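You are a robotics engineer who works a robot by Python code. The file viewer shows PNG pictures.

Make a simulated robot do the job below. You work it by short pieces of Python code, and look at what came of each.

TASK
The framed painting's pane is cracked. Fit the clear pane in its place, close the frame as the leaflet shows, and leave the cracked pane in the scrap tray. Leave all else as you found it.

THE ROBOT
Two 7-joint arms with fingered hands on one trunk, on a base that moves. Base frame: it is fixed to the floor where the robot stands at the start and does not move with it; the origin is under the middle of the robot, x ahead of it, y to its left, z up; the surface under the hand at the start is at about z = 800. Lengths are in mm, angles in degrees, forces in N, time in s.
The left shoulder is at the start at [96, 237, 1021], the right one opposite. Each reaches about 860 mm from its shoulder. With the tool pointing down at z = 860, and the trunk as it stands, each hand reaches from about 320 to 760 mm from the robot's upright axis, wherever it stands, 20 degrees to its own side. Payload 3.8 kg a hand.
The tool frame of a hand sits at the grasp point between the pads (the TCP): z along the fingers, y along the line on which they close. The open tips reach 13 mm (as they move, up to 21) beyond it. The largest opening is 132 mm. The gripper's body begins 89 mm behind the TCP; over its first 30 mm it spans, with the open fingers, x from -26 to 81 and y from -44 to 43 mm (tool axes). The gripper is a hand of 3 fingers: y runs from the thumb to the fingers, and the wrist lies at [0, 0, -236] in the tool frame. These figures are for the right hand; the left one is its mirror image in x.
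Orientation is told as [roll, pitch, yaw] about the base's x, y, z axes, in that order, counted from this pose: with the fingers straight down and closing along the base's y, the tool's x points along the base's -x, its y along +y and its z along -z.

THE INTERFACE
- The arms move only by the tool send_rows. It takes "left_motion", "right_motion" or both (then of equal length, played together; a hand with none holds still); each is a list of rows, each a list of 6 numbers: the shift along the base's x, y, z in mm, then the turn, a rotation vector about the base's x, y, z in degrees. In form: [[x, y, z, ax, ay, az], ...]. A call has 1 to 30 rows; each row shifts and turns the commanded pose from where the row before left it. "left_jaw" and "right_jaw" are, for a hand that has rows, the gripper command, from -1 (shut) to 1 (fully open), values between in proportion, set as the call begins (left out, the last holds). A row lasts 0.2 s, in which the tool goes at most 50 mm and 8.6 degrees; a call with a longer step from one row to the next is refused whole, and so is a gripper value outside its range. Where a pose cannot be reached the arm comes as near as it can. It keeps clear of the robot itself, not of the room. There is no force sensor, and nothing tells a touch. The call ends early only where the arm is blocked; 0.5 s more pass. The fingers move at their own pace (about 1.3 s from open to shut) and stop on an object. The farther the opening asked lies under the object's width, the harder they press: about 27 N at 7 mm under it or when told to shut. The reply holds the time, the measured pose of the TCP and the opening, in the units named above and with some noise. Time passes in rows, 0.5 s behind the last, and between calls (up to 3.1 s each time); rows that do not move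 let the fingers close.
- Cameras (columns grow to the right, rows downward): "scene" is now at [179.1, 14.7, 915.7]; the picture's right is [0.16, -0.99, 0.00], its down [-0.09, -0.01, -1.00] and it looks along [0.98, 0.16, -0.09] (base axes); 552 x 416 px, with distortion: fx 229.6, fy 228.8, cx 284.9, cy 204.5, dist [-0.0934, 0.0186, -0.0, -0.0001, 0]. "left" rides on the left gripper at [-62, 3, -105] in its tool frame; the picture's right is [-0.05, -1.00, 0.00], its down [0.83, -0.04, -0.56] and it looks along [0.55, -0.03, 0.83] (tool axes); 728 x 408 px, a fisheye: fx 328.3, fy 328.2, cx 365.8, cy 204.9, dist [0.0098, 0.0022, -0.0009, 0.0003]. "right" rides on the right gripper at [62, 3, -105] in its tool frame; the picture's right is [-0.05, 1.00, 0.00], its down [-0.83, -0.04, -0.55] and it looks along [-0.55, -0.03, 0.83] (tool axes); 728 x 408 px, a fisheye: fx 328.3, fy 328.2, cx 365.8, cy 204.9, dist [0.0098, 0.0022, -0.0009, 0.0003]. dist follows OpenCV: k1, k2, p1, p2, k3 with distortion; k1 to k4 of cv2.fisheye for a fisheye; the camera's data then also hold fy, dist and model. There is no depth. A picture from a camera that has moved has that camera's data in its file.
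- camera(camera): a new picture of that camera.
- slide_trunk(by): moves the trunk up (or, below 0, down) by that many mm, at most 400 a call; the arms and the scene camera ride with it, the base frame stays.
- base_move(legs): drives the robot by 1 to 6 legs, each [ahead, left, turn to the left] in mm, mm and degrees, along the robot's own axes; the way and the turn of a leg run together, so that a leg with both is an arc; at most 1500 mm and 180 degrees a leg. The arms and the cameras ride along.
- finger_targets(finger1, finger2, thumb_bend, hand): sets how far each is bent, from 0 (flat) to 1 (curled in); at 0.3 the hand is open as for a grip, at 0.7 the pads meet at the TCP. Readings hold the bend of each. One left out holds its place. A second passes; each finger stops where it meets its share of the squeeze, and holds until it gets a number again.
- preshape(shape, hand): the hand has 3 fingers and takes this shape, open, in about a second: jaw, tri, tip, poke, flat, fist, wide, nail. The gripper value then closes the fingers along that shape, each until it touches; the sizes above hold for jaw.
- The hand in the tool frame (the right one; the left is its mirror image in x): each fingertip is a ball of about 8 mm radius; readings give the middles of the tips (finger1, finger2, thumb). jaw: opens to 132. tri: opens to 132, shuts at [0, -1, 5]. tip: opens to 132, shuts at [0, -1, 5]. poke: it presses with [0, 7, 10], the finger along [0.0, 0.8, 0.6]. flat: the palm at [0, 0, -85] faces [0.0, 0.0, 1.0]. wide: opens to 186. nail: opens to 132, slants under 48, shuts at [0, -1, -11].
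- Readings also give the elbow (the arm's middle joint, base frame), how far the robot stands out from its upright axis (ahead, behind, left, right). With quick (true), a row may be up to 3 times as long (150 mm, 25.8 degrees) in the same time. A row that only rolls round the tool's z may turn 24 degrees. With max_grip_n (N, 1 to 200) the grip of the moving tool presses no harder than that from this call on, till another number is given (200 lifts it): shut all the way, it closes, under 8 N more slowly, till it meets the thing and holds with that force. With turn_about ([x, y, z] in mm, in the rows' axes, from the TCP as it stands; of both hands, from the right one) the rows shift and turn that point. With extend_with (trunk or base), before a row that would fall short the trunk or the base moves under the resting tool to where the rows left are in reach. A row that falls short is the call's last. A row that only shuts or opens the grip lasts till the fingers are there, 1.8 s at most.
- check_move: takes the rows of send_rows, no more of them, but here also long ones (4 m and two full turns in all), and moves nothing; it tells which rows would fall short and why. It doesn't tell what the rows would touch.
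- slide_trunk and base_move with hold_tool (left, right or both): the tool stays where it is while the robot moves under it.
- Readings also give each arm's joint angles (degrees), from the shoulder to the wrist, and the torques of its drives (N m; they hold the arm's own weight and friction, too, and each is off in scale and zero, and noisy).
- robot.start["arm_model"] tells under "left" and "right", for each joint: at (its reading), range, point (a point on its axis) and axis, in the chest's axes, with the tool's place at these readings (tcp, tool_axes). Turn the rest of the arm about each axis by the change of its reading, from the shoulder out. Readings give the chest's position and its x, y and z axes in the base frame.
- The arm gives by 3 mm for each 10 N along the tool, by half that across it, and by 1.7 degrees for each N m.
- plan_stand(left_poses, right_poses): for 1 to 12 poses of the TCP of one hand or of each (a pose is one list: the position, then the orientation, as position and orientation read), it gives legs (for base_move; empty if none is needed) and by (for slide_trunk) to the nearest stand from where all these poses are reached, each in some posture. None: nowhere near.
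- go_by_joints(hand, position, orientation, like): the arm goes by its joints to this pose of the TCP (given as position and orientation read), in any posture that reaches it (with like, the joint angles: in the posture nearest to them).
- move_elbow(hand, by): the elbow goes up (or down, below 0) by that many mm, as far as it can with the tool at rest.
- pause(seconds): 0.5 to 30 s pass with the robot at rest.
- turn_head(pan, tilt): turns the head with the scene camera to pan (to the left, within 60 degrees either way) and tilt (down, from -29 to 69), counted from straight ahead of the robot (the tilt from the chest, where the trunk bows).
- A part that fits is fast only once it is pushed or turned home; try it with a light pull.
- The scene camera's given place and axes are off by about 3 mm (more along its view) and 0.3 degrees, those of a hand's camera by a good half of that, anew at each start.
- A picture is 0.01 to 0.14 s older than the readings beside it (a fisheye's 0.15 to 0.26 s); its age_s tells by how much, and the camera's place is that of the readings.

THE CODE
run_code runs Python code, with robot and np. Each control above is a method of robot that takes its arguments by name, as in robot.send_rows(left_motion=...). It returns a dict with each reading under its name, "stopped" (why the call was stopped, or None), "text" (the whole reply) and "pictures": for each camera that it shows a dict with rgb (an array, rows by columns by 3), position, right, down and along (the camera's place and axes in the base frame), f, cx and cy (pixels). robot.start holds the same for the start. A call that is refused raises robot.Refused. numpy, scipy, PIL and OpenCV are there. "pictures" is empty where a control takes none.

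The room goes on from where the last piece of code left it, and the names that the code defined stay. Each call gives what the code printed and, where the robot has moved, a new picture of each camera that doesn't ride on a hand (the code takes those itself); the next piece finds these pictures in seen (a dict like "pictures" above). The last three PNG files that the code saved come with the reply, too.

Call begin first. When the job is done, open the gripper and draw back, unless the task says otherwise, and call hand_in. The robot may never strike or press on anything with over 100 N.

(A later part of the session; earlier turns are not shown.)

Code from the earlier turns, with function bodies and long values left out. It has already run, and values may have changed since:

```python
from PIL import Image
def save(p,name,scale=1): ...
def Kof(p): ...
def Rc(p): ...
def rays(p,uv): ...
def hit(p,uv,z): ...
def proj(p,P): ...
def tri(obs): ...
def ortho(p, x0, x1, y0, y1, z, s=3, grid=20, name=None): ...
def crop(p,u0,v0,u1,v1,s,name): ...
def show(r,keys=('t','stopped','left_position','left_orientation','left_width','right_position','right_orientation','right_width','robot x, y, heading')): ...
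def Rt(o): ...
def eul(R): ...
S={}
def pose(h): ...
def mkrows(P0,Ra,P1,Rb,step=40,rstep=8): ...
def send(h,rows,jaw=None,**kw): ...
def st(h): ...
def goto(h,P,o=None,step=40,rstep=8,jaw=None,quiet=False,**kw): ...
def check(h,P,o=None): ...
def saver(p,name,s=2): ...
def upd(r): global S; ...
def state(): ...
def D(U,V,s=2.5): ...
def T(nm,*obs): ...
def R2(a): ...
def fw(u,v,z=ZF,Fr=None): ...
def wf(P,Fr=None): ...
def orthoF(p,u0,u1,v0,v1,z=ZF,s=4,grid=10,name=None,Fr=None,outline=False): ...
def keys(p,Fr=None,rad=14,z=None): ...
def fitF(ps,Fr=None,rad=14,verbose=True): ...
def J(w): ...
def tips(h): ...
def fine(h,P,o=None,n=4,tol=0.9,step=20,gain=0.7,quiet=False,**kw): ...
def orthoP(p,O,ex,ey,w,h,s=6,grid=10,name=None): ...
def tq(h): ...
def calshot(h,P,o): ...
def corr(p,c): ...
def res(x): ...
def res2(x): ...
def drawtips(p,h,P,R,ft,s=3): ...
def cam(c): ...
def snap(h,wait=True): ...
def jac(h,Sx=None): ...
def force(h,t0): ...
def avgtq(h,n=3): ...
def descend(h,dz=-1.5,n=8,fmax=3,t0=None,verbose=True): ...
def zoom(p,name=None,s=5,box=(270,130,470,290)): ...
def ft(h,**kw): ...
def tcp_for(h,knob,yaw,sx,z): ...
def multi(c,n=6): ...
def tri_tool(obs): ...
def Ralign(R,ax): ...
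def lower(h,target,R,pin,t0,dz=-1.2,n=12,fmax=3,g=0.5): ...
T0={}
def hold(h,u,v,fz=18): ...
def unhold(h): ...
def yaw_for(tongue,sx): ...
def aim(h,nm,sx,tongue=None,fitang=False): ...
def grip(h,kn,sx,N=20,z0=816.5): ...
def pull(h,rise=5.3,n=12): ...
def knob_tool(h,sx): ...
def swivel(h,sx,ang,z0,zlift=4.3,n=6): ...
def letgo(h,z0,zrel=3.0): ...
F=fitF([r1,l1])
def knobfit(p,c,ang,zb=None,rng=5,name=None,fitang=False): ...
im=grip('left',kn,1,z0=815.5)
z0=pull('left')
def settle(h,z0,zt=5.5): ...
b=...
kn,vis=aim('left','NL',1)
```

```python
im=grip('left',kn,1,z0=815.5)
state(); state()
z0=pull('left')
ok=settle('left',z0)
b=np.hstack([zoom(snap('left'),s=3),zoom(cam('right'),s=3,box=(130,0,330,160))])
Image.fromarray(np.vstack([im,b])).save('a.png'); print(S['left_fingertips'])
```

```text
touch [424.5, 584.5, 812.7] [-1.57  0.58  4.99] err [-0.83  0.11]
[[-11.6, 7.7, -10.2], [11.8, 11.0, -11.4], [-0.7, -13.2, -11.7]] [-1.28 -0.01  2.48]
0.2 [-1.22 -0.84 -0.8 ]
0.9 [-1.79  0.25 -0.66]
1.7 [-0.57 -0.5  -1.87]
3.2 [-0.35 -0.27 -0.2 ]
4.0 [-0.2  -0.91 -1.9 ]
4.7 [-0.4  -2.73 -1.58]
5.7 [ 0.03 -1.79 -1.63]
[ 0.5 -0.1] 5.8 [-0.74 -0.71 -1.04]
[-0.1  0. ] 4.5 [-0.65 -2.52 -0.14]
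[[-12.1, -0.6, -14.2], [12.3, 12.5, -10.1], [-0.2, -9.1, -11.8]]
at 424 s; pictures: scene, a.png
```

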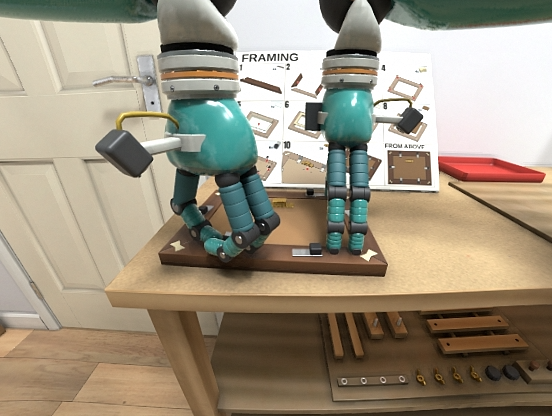

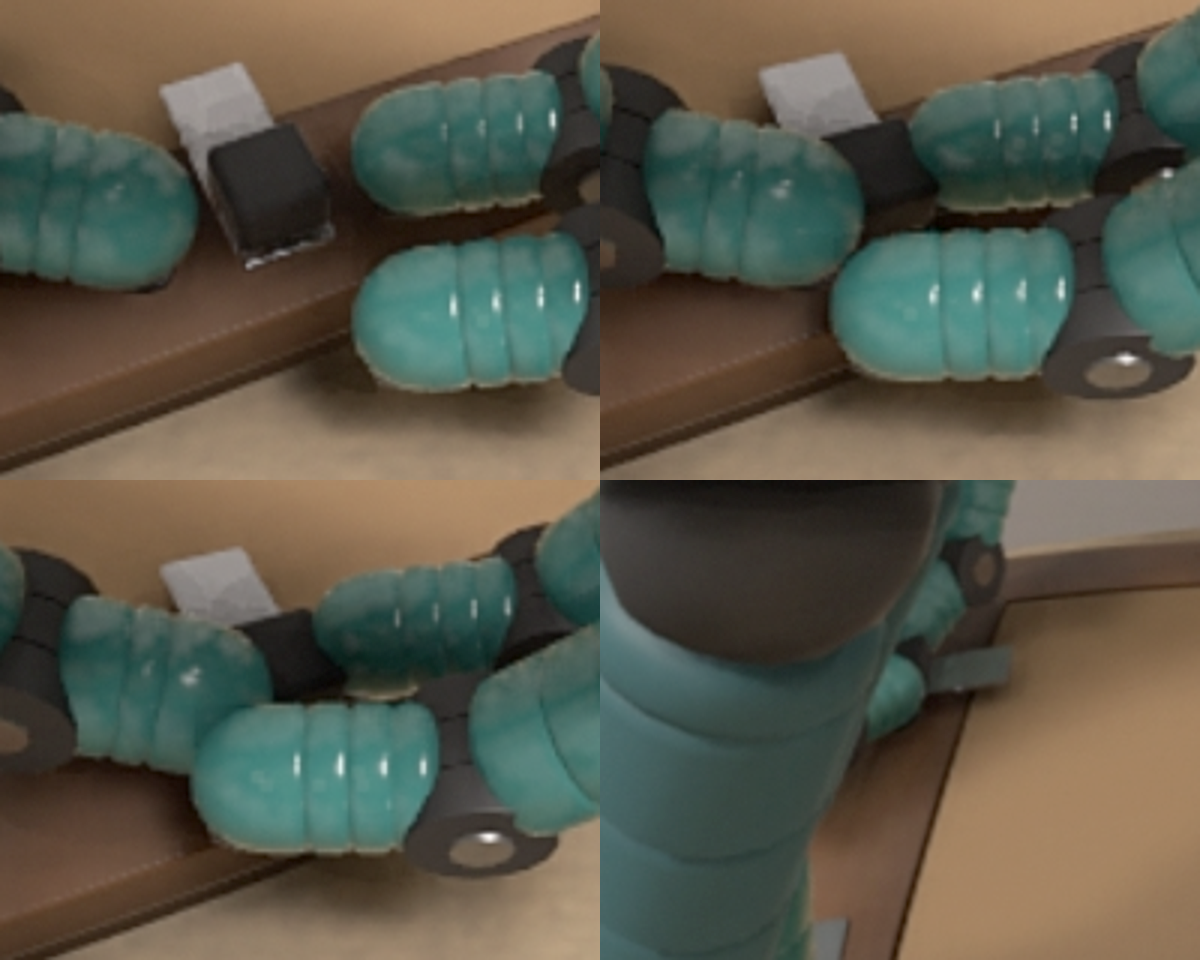

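```python
swivel('left',1,-95,z0,zlift=2.8)
a=zoom(snap('left'),s=3)
letgo('left',z0,2.2)
b=zoom(snap('left'),s=3); Image.fromarray(np.hstack([a,b])).save('a.png')
send('left',[[0,0,15,0,0,0]]*2)
kn,vis=aim('left','FL',1); Image.fromarray(vis).resize((700,700)).save('b.png')
```

```text
[0.0, -0.3, 130.6] [-0.15  0.15 -2.5 ] 1.8 [-2.06 -0.44  0.85]
[-0.1, -0.1, 115.0] [-0.93  0.57 -0.59] 3.7 [-1.43  0.61 -0.6 ]
[-0.2, -0.2, 99.0] [-1.4   0.81 -0.9 ] 3.4 [-0.45  2.16 -0.17]
[0.1, -0.3, 83.3] [-0.72  1.23 -2.2 ] 2.1 [-1.92  2.12 -0.18]
[0.0, -0.4, 67.4] [-1.76  3.69 -1.12] 3.2 [-1.3   2.28 -0.13]
[0.1, -0.3, 51.6] [-1.45  2.05 -0.4 ] 3.9 [-0.95  4.18  0.57]
FL [589.68 562.78 172.45] [79.03 48.24] 1.5600874892239804 yaw -33.35100040698936
at 440 s; pictures: scene, a.png, b.png
```

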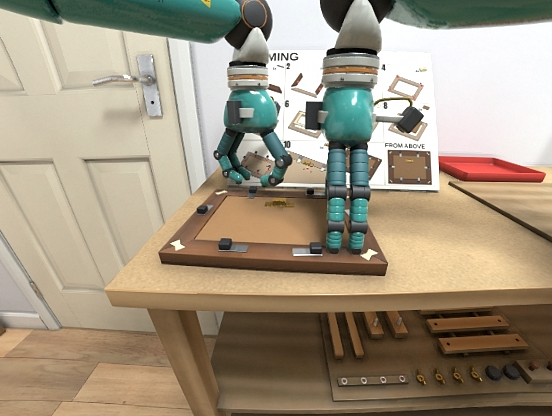

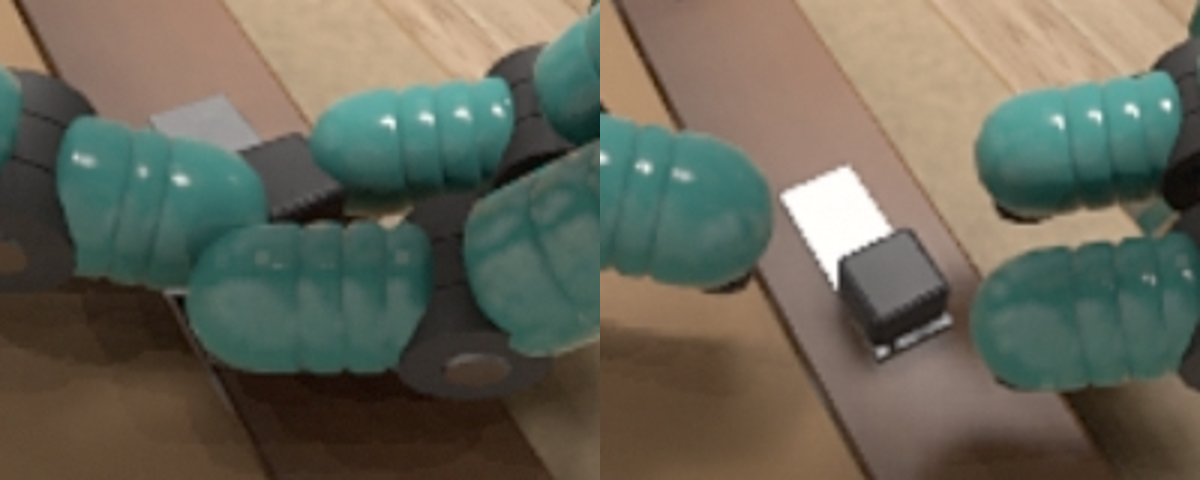

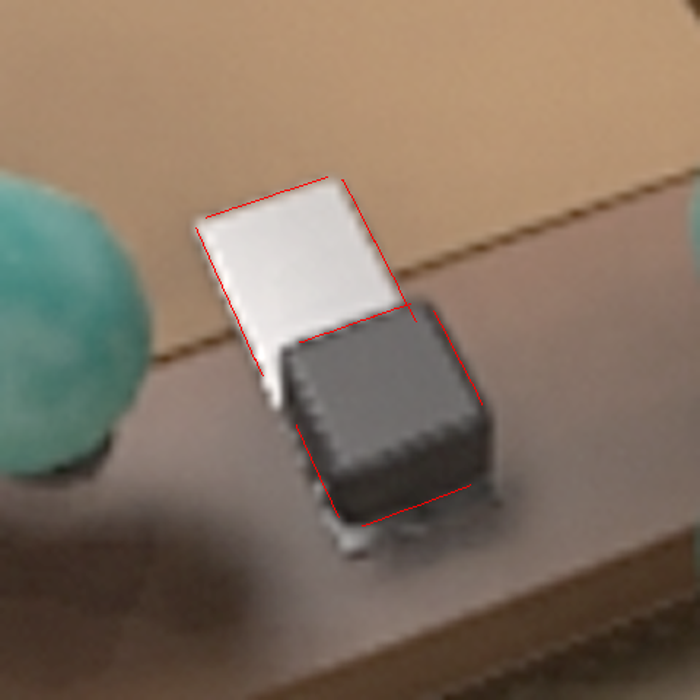

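```python
im=grip('left',kn,1,z0=816)
state()
z0=pull('left')
ok=settle('left',z0)
b=np.hstack([zoom(snap('left'),s=3),zoom(cam('right'),s=3,box=(380,0,580,160))])
Image.fromarray(np.vstack([im,b])).save('a.png'); print(S['left_fingertips'])
```

```text
touch [595.8, 558.5, 813.3] [0.12 0.61 2.71] err [ 0.89 -1.31]
[[-11.1, 4.7, -12.9], [12.1, 11.7, -11.3], [-0.1, -12.7, -12.9]] [0.27 0.24 2.21]
0.2 [-1.46 -1.89  0.54]
0.5 [ 0.07 -1.13 -1.85]
0.4 [ 0.25 -0.94 -2.4 ]
0.6 [ 0.68 -2.34 -2.32]
0.9 [ 0.64 -2.82 -4.24]
2.7 [ 0.76 -1.66 -4.96]
4.4 [ 0.61 -1.19 -4.7 ]
5.6 [ 0.82 -2.35 -5.37]
5.9 [ 1.02 -1.22 -5.45]
7.3 [ 1.13 -1.15 -6.03]
7.4 [ 1.16 -1.03 -6.08]
11.3 [ 0.3  -0.13 -1.02]
[-0.3  1. ] 9.6 [0.24 0.34 0.09]
[ 0.4 -0.4] 9.0 [ 0.84 -0.12  1.06]
[0.7 0.4] 8.5 [0.62 0.02 0.84]
[ 1.  -0.9] 7.4 [1.17 0.26 0.62]
[-0.1  0. ] 6.0 [1.21 0.09 0.82]
[-0.1  0.2] 4.7 [1.34 0.   0.66]
[[-12.2, -1.8, -13.6], [12.0, 11.9, -9.0], [0.5, -10.1, -10.6]]
at 461 s; pictures: scene, a.png
```

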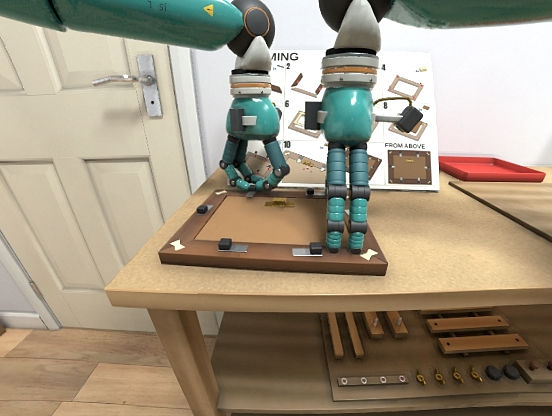

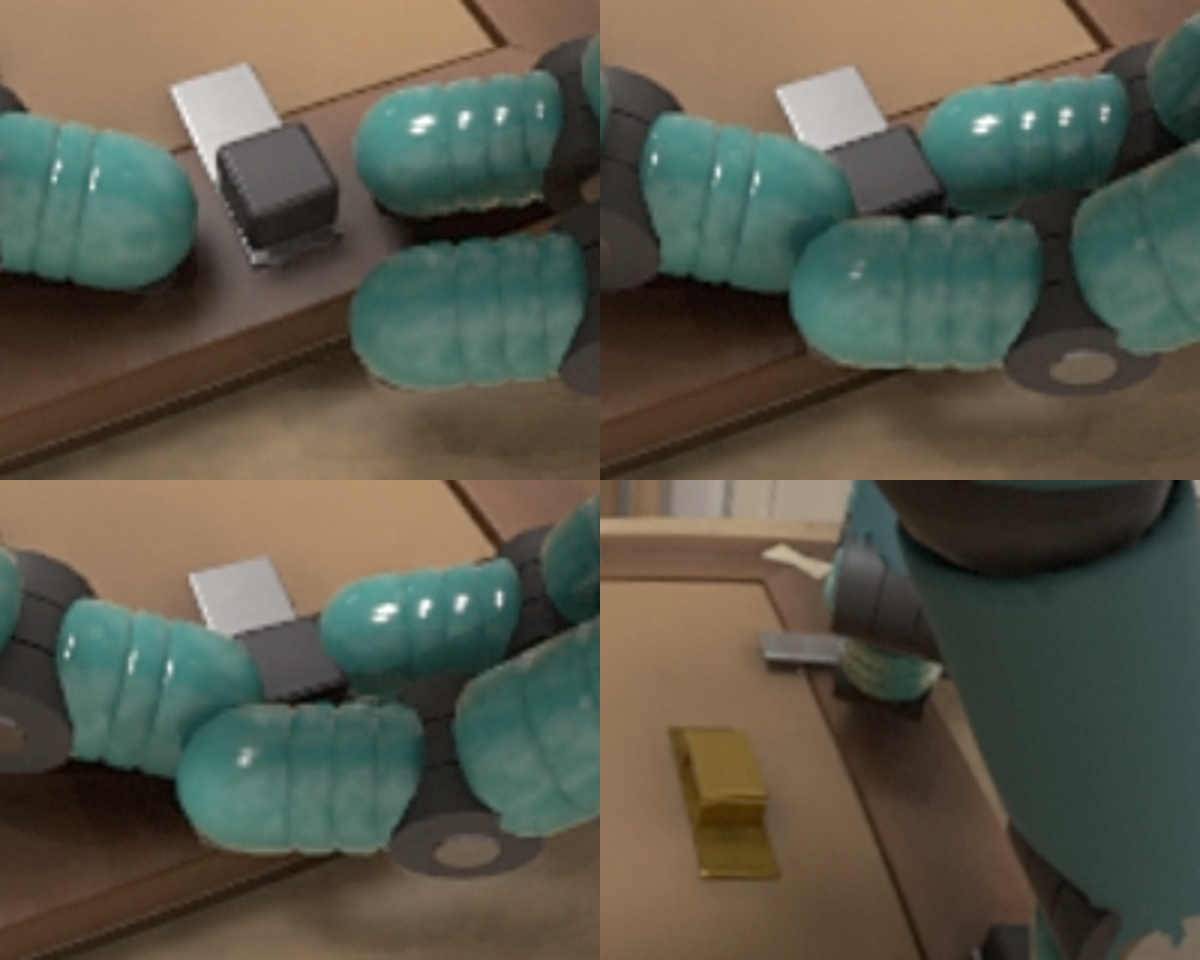

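```python
swivel('left',1,92,z0,zlift=4.6)
letgo('left',z0,3.5)
send('left',[[0,0,15,0,0,0]]*2)
goto('left',fw(0,140,910),[0,0,F[2]+90],quiet=True)
unhold('right'); goto('right',fw(0,-90,900),quiet=True)
upd(robot.preshape(shape='jaw',hand='left')); send('left',[[0]*6],jaw=1)
r1=snap('right'); l1=cam('left'); F=fitF([r1,l1]); print(F)
orthoF(r1,-100,100,-130,130,s=4,name='a.png');orthoF(l1,-100,100,-130,130,s=4,name='b.png');
```

```text
[0.1, -0.1, -18.0] [ 0.87  0.51 -1.5 ] 3.2 [ 1.47 -0.71  0.33]
[0.1, -0.2, -2.3] [ 1.32 -0.44  1.09] 5.8 [ 1.31 -0.09  0.  ]
[0.0, -0.4, 12.9] [1.7  0.5  0.07] 4.8 [ 1.16 -0.17  0.09]
[0.0, -0.1, 28.2] [1.21 1.56 1.1 ] 5.8 [ 1.99 -0.12  0.69]
[-0.1, -0.3, 43.6] [ 0.97  0.45 -0.23] 4.5 [1.17 2.32 0.85]
[-0.1, -0.3, 58.7] [ 0.2   0.62 -1.03] 3.7 [1.05 0.42 1.14]
[[79.9, 102.9, 165.8], [79.3, -103.3, 143.2], [-76.5, 102.0, 162.8], [-77.0, -104.8, 158.3]]
[[77.5, 103.8, 155.1], [77.7, -102.6, 144.9], [-79.0, 102.3, 155.4], [-79.0, -104.1, 173.9]]
[505.29 524.82  -7.4 ]
at 477 s; pictures: scene, a.png, b.png
```

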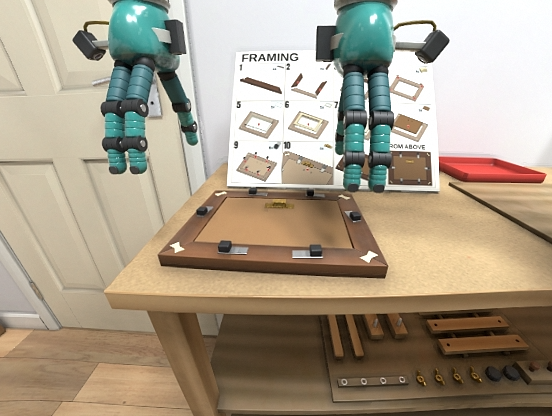

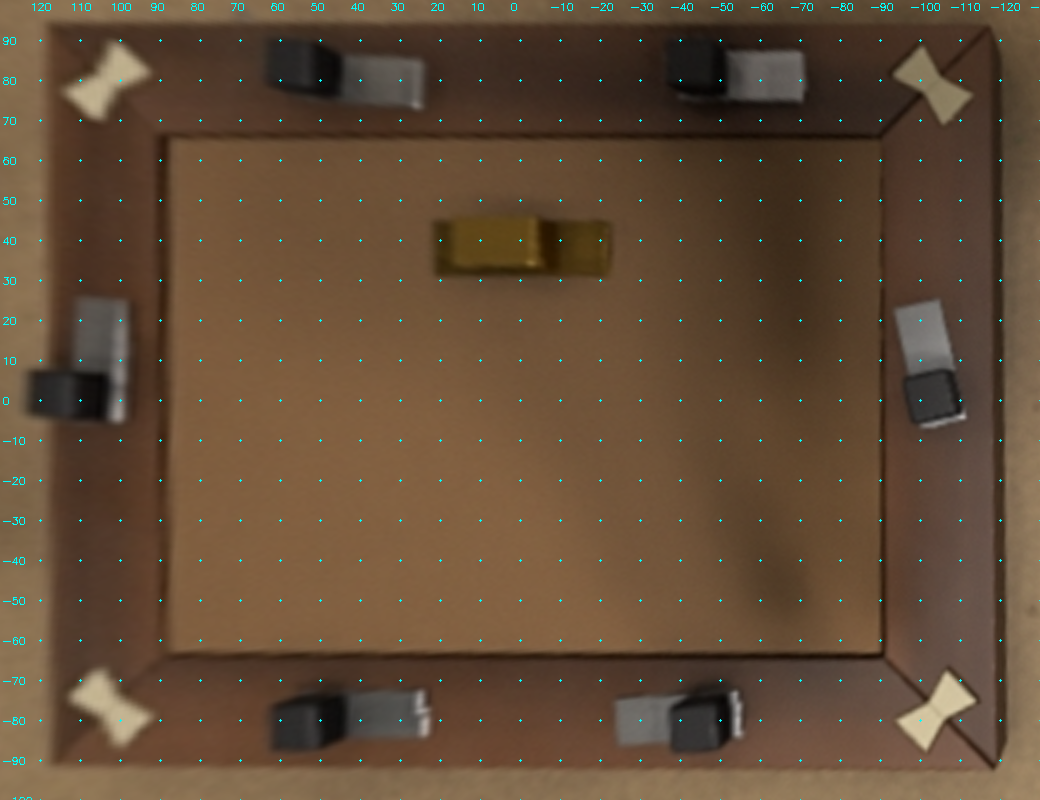

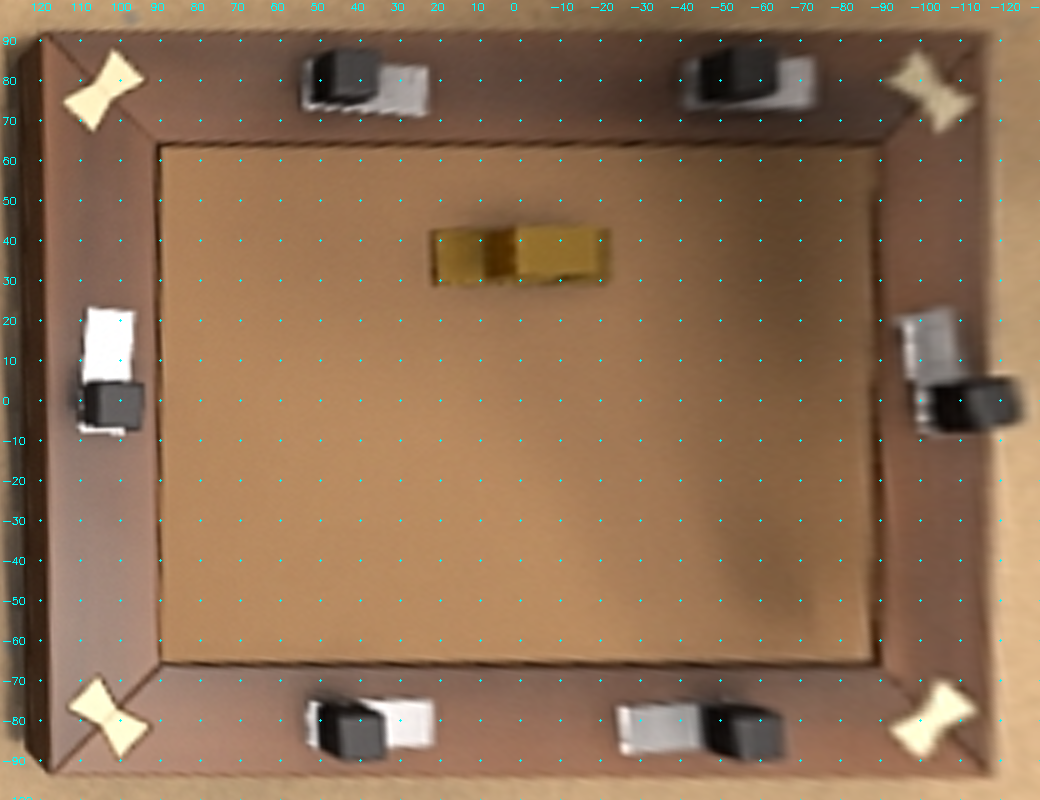

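```python
upd(robot.preshape(shape='nail',hand='right'))
yaw=F[2]+90
goto('right',fw(37.5,0,865),[0,0,yaw],jaw=J(30),quiet=True)
fine('right',fw(37.5,0,830),[0,0,yaw],step=12)
r1=snap('right'); zoom(r1,'a.png'); orthoF(r1,15,60,-35,35,z=825.3,s=12,grid=5,name='b.png');
```

```text
right 482.2 [543.5, 518.4, 829.1] [0.2, -0.3, 82.6] w 31.2 q [105.1, 34.0, -74.9, 86.3, 86.1, -86.8, -100.9] elb [423.7, 245.0, 1083.2]
at 483 s; pictures: scene, a.png, b.png
```

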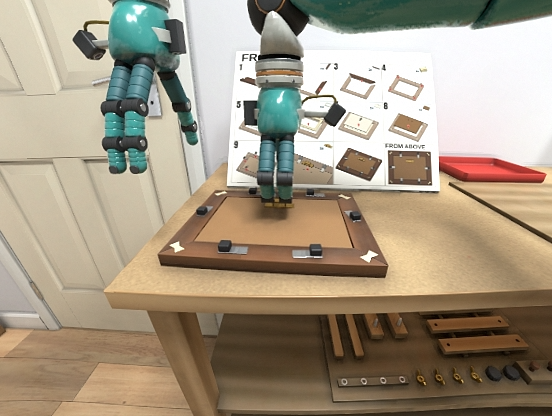

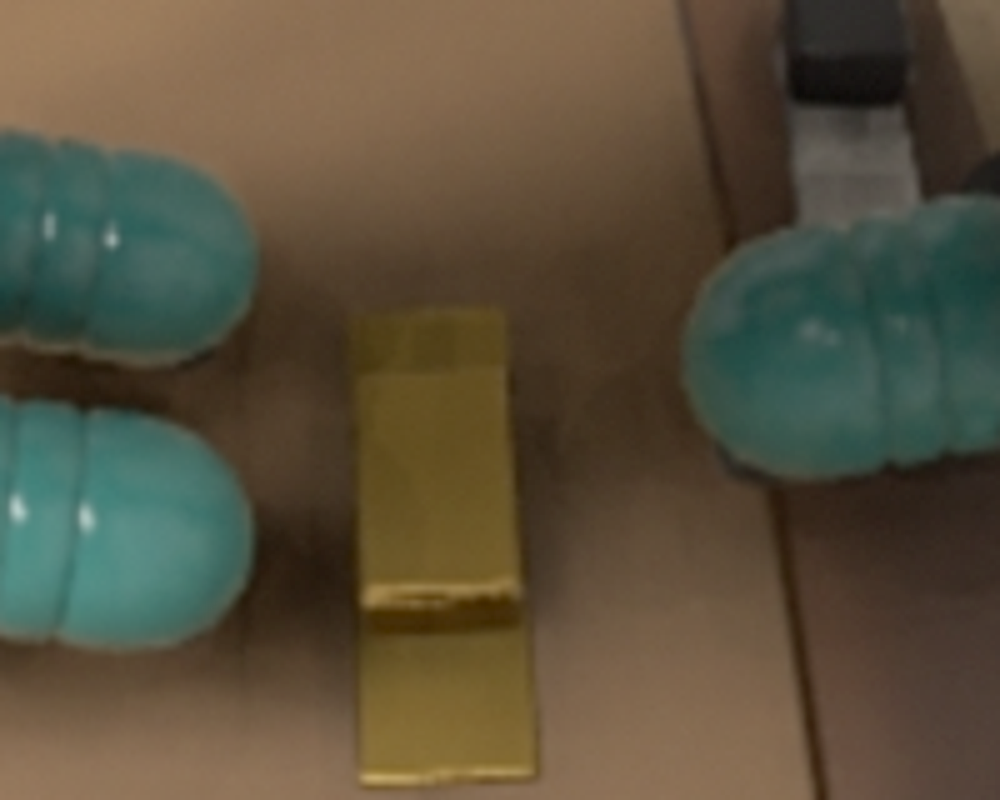

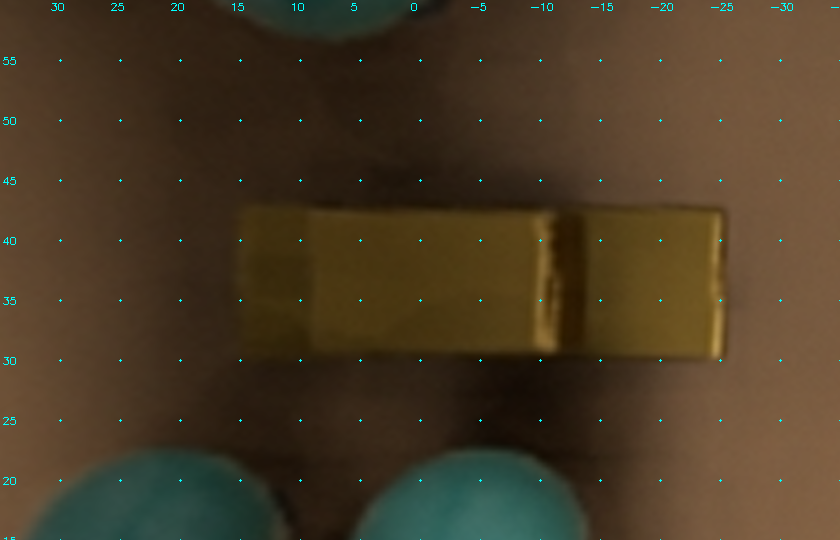

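```python
send('right',[[0,0,15,0,0,0]]*2)
upd(robot.preshape(shape='jaw',hand='right')); send('right',[[0]*6],jaw=J(22)); state()
tg=fw(36.8,-1.1,833)
fine('right',tg,[0,0,yaw],step=10,n=5)
def touch(h,tg,fmax=1.6,dz=-1.2,n=10):
    T0[h]=avgtq(h,2)
    for i in range(n):
        e=tg-pose(h)[0]
        send(h,[[e[0]*.5,e[1]*.5,dz,0,0,0],[0]*6]); f=force(h,T0[h])
        if f[2]>fmax: break
    print('touch',S[h+'_position'],f,'err',pose(h)[0][:2]-tg[:2])
touch('right',tg)
send('right',[[0]*6],jaw=-1,max_grip_n=15); state(); print(S['right_fingertips'],S['right_width'])
a=zoom(snap('right'),s=3)
HG=(pose('right'),F.copy())
for i in range(6):
    send('right',[[0,0,1.5,0,0,0],[0]*6]); print(S['right_position'],force('right',T0['right']))
b=zoom(snap('right'),s=3); Image.fromarray(np.hstack([a,b])).save('a.png'); saver(cam('left'),'b.png')
```

```text
right 488.7 [541.5, 519.8, 833.0] [-0.3, 0.2, 82.5] w 22.6 q [105.2, 33.9, -74.4, 87.1, 85.6, -87.8, -99.9] elb [422.6, 245.0, 1084.8]
touch [541.3, 519.3, 829.5] [-0.34  1.    4.25] err [-0.34  0.31]
[[11.7, 11.4, 4.4], [-12.4, 12.2, 6.0], [0.7, -12.2, 4.0]] 9.8
[541.1, 518.7, 829.2] [-0.09 -0.98  0.08]
[540.1, 518.7, 829.6] [ 0.35  0.48 -1.53]
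[540.6, 518.5, 832.5] [ 0.13  0.16 -1.24]
[540.5, 519.4, 833.8] [ 0.02  0.32 -1.26]
[541.0, 519.5, 835.9] [ 0.15  0.14 -1.23]
[540.2, 519.2, 837.0] [-0.13  0.15 -1.15]
at 497 s; pictures: scene, a.png, b.png
```

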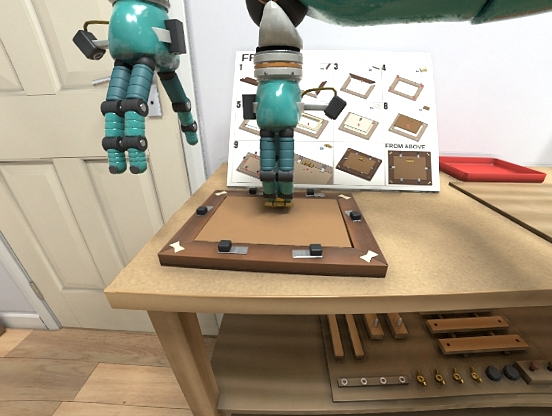

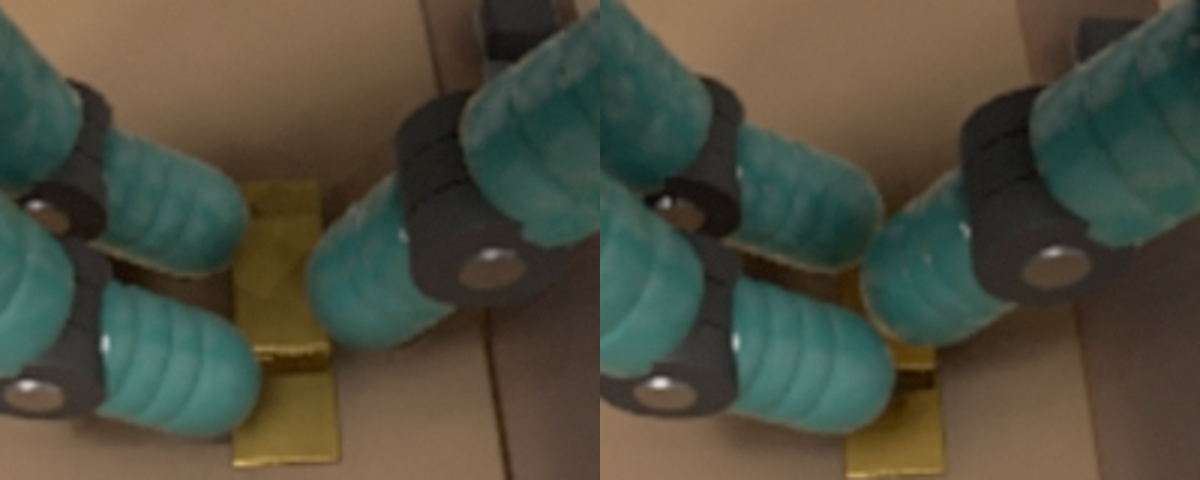

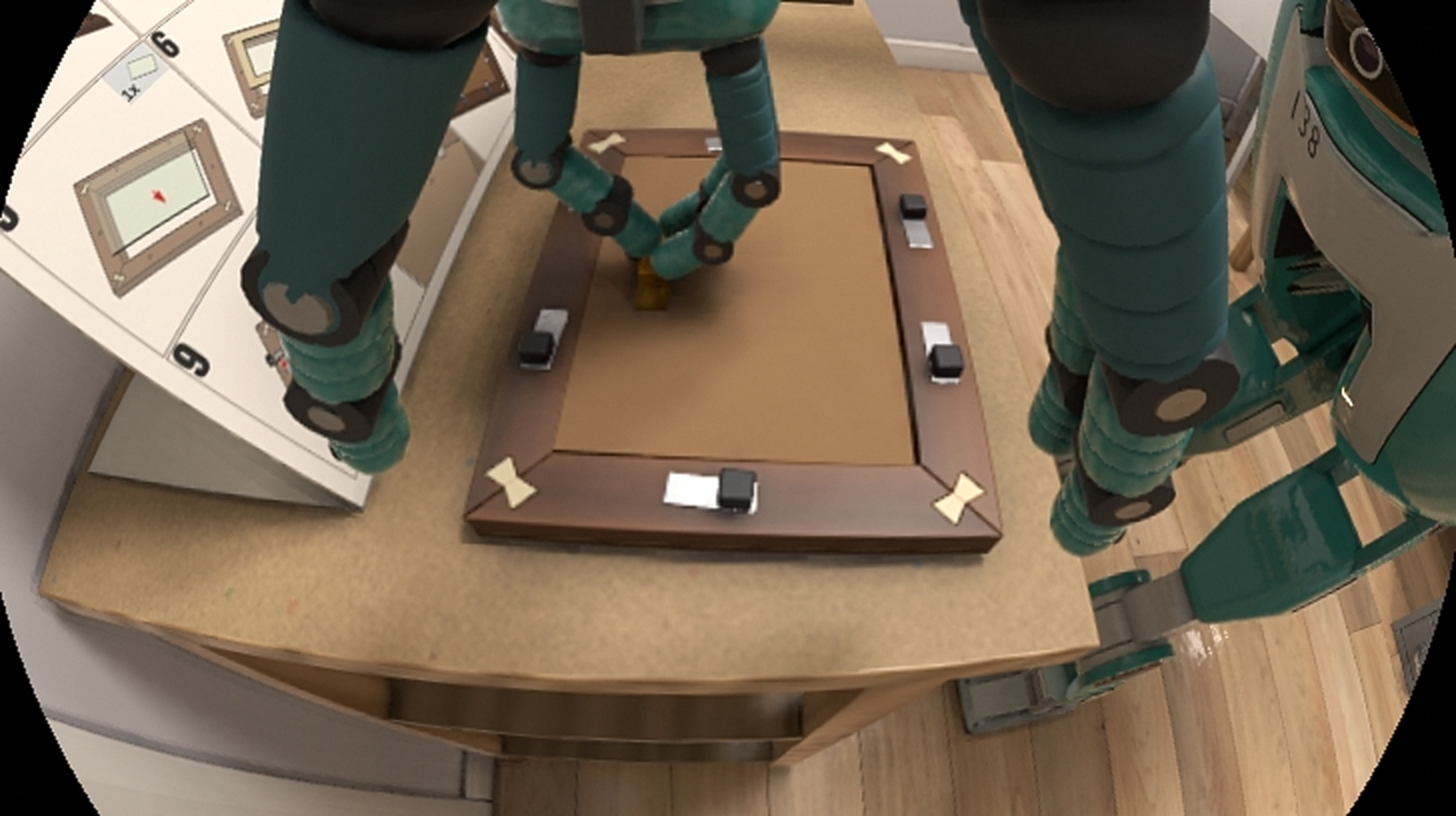

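```python
state(); print(S['right_fingertips'],S['right_width'],tips('right'))
lh=multi('left',4); zoom(lh,'a.png',s=9,box=(260,80,400,180))
ps=multi('scene',4); crop(ps,240,170,330,230,12,'b.png')
```

```text
[[11.6, 7.3, 3.6], [-12.4, 7.2, 4.2], [0.1, -5.1, 1.5]] 5.3 [[531.4 508.6 833.4]
 [534.6 532.4 832.7]
 [545.2 518.4 835.5]]
at 498 s; pictures: scene, a.png, b.png
```

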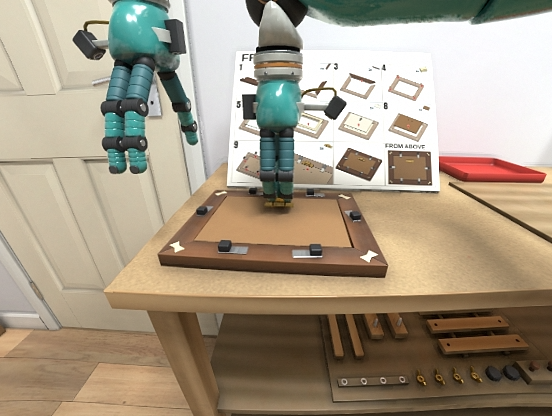

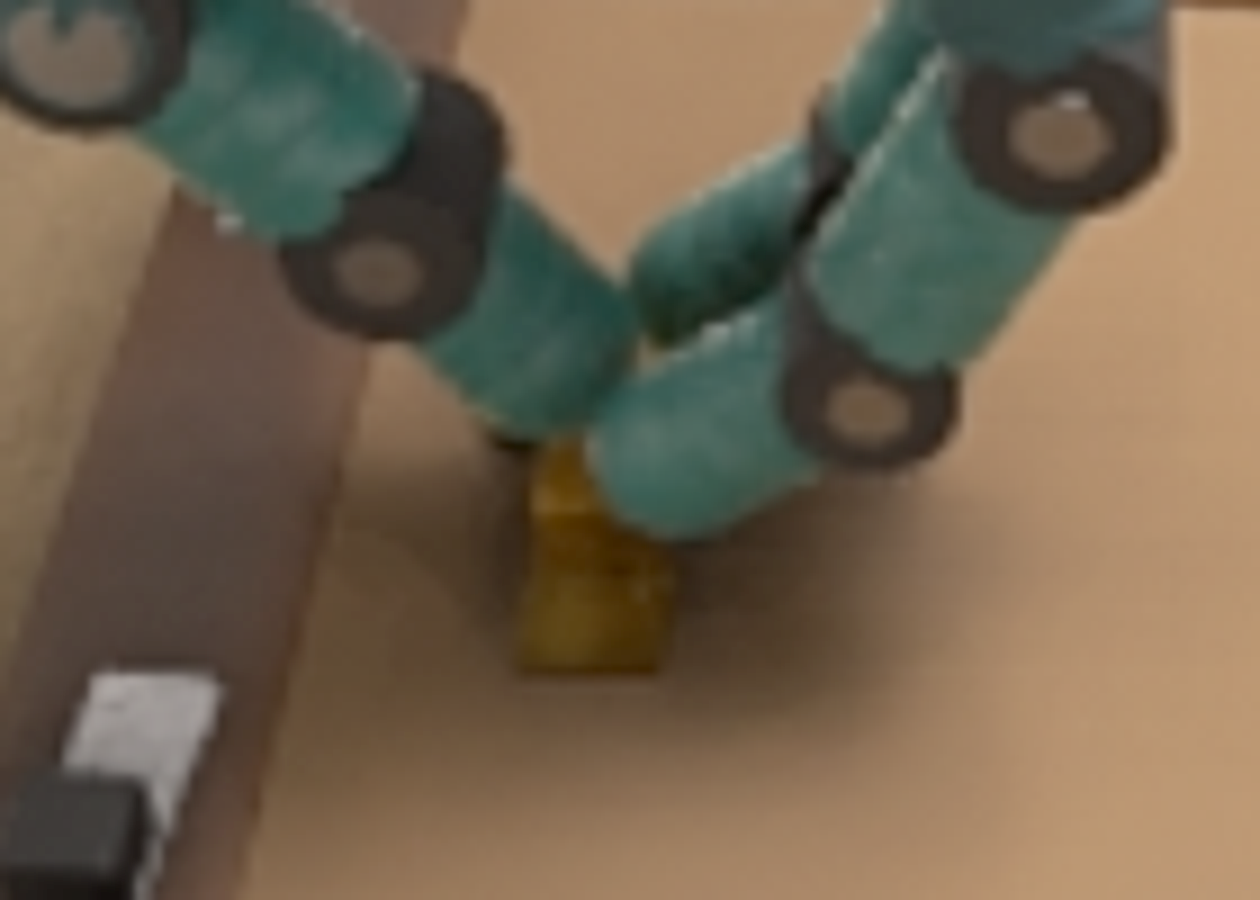

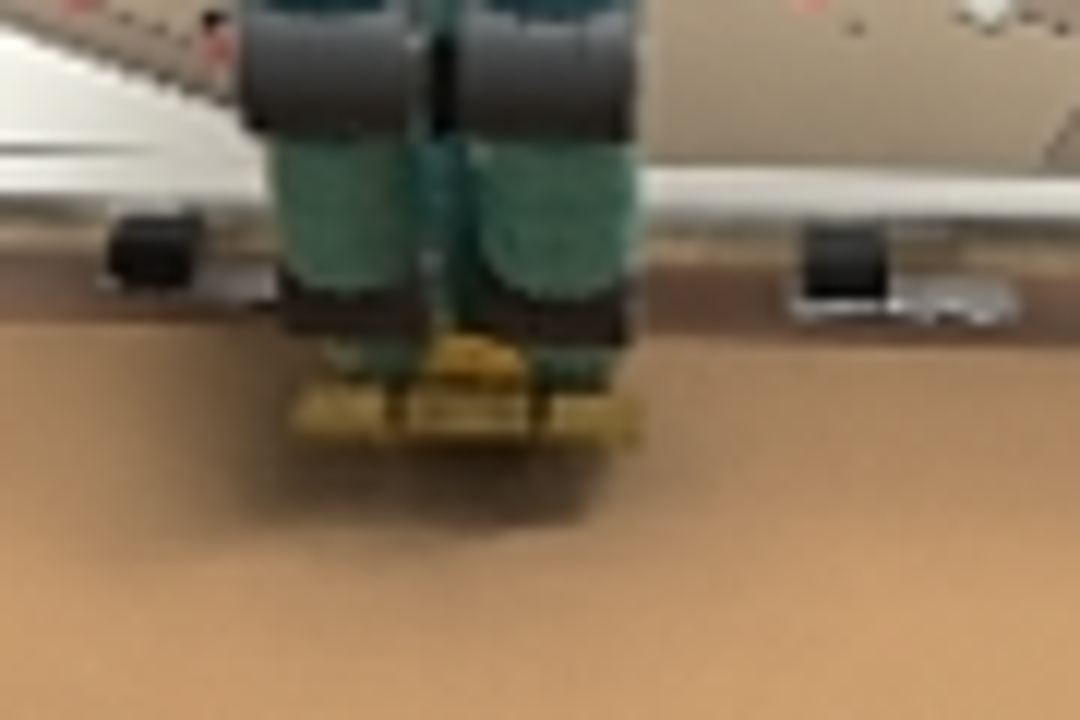

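```python
for i in range(5):
    send('right',[[0,0,-1.2,0,0,0],[0]*6]); f=force('right',T0['right']); print(S['right_position'],f)
    if f[2]>1.0: break
send('right',[[0]*6],jaw=J(26)); state()
send('right',[[0,0,12,0,0,0]]*2)
upd(robot.preshape(shape='nail',hand='right')); send('right',[[0]*6],jaw=J(24)); state()
fine('right',fw(36.8,-1.1,826),[0,0,yaw],step=10)
r1=snap('right'); orthoF(r1,15,60,-35,35,z=824.5,s=12,grid=5,name='b.png'); orthoF(cam('left'),-100,100,-130,130,s=4,name='a.png');
```

```text
[541.0, 519.6, 836.8] [ 0.1   0.01 -0.43]
[541.0, 519.6, 836.7] [-0.31 -0.74  4.1 ]
right 507.7 [542.0, 518.8, 825.4] [-0.2, -0.2, 82.5] w 24.0 q [105.1, 34.2, -75.2, 87.1, 85.6, -86.5, -100.2] elb [422.3, 242.5, 1083.7]
at 508 s; pictures: scene, b.png, a.png
```

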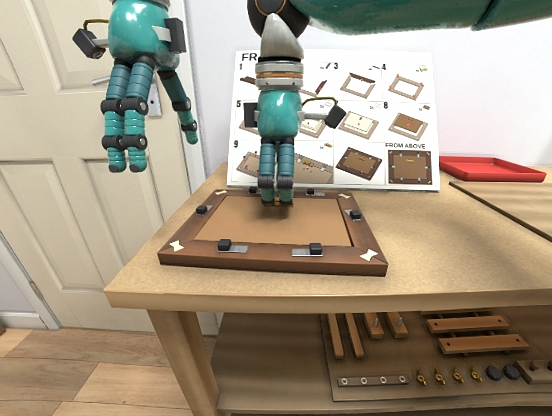

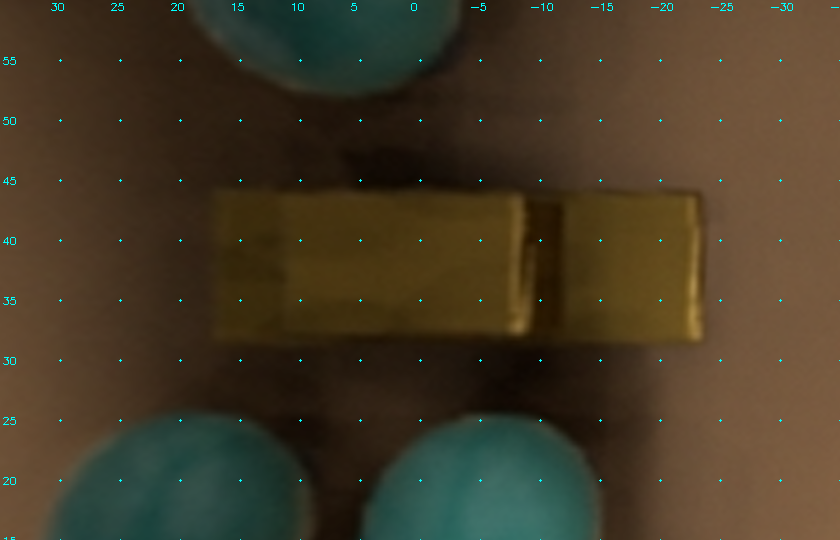

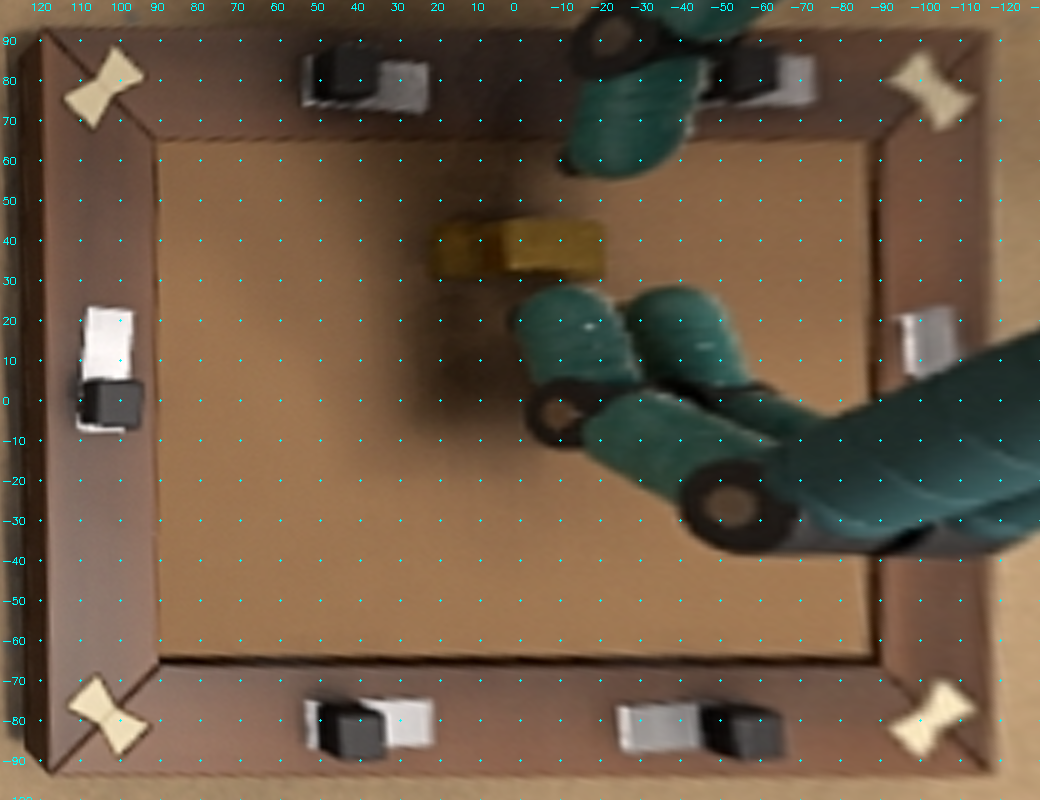

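```python
tg=fw(38.0,-0.3,820)
fine('right',tg,[0,0,yaw],step=10,n=5)
touch('right',tg)
send('right',[[0]*6],jaw=-1,max_grip_n=8); state(); state(); print(S['right_fingertips'],S['right_width'])
a=zoom(snap('right'),s=3)
for i in range(6):
    send('right',[[0,0,2,0,0,0],[0]*6]); print(S['right_position'],force('right',T0['right']),S['right_fingertips'])
b=zoom(snap('right'),s=3); Image.fromarray(np.hstack([a,b])).save('a.png'); saver(cam('left'),'b.png')
```

```text
right 508.7 [543.1, 519.3, 820.8] [0.2, 0.4, 82.6] w 24.0 q [104.9, 33.3, -75.5, 85.7, 85.6, -86.7, -100.8] elb [422.0, 247.7, 1079.3]
touch [543.0, 519.8, 812.4] [-0.54 -0.64  3.12] err [0.07 0.17]
[[11.5, 12.3, -10.4], [-11.8, 11.6, -11.3], [-0.1, -13.9, -13.0]] 9.7
[542.0, 520.2, 811.7] [-0.26  0.37 -1.78] [[11.5, 12.3, -10.4], [-11.8, 11.6, -11.3], [-0.1, -13.9, -13.0]]
[541.1, 520.1, 814.1] [ 0.05  0.21 -1.69] [[11.5, 12.3, -10.4], [-11.8, 11.6, -11.3], [-0.1, -13.9, -13.0]]
[542.0, 520.6, 816.4] [ 0.12 -0.32 -1.61] [[11.5, 12.3, -10.4], [-11.8, 11.6, -11.3], [-0.1, -13.9, -13.0]]
[542.6, 520.5, 818.5] [ 0.58  0.37 -2.99] [[11.5, 12.3, -10.4], [-11.8, 11.6, -11.3], [-0.1, -13.9, -13.0]]
[542.1, 520.7, 820.6] [ 0.15 -0.66  0.26] [[11.5, 12.3, -10.4], [-11.8, 11.6, -11.3], [-0.1, -13.9, -13.0]]
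[541.5, 521.8, 822.9] [ 0.21  0.24 -1.41] [[11.5, 12.3, -10.4], [-11.8, 11.6, -11.3], [-0.1, -13.9, -13.0]]
at 520 s; pictures: scene, a.png, b.png
```

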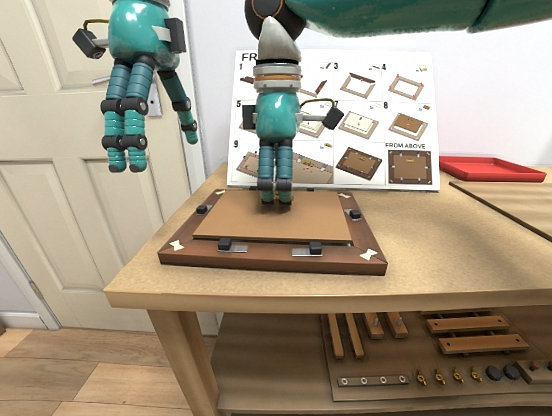

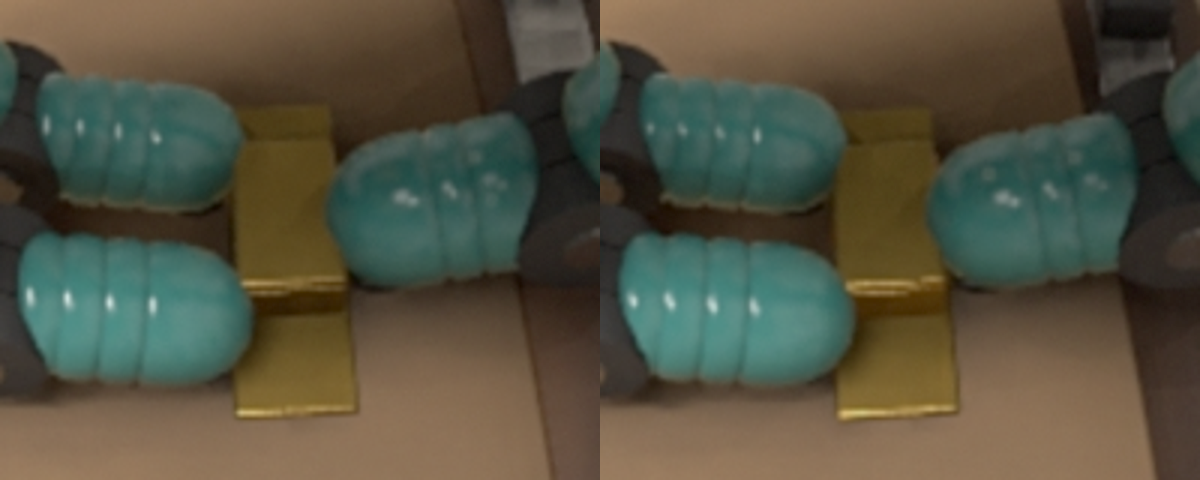

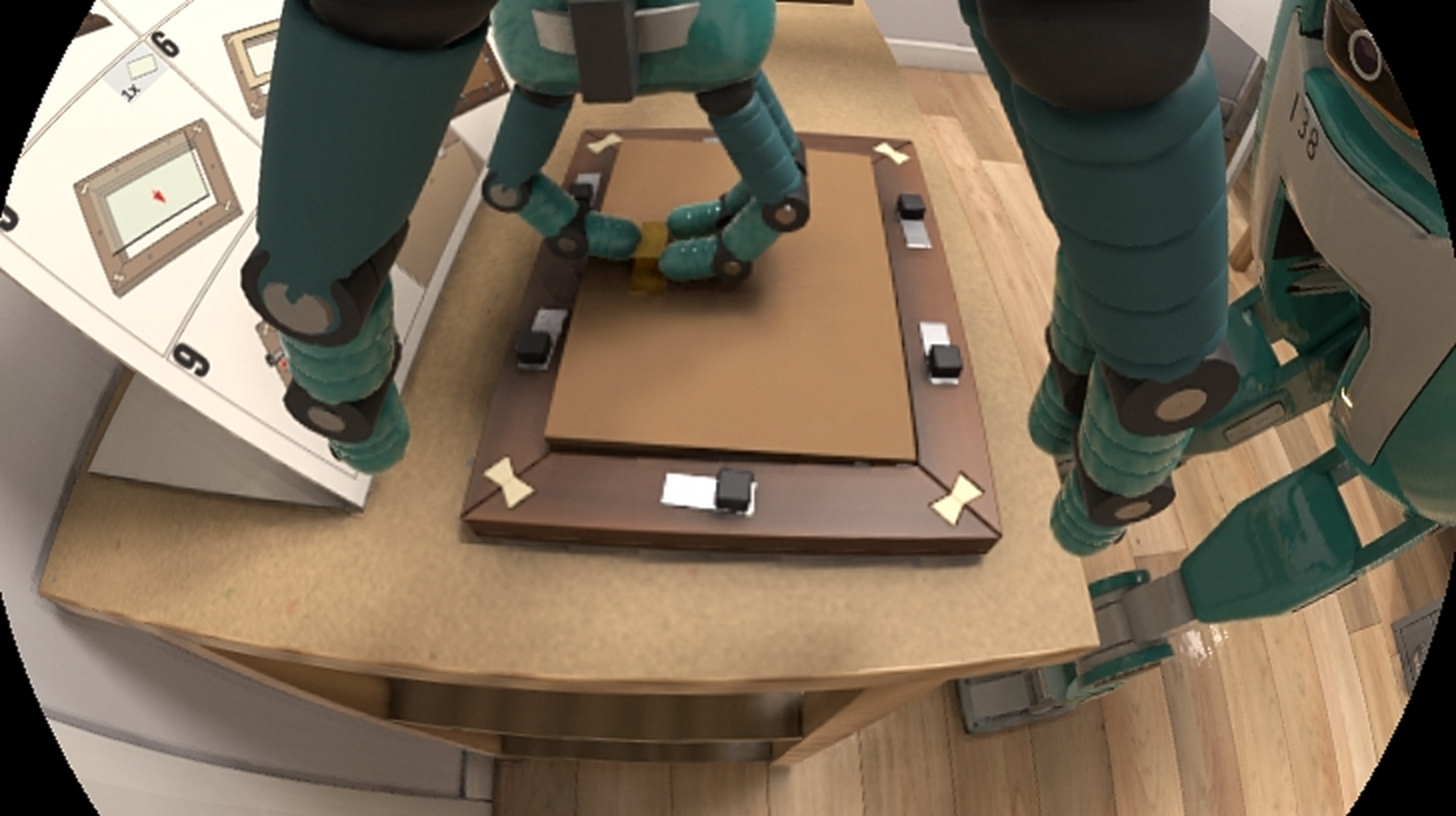

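```python
send('right',[[0,0,6,0,0,0]]*6+[[0]*6])
goto('right',[520,300,862],step=18)
check('right',[570,50,862])
r1=snap('right'); saver(r1,'a.png'); l1=multi('left',3); F=fitF([l1]); orthoF(l1,-100,100,-130,130,s=4,name='b.png');
```

```text
right 524.1 [519.7, 299.4, 861.2] [0.2, 0.3, 82.6] w 7.6 q [96.5, 69.2, -69.1, 106.8, 90.9, -87.1, -116.0] elb [332.9, 68.1, 1111.3]
every row is in reach
right fingertips at the last pose, as now bent (base frame): [[559.0, 41.0, 873.0], [562.0, 65.0, 874.0], [585.0, 50.0, 874.0]]
[[79.0, 103.9, 153.9], [78.8, -102.7, 154.2], [-78.1, 103.4, 153.9], [-78.3, -103.2, 169.4]]
at 525 s; pictures: scene, a.png, b.png
```

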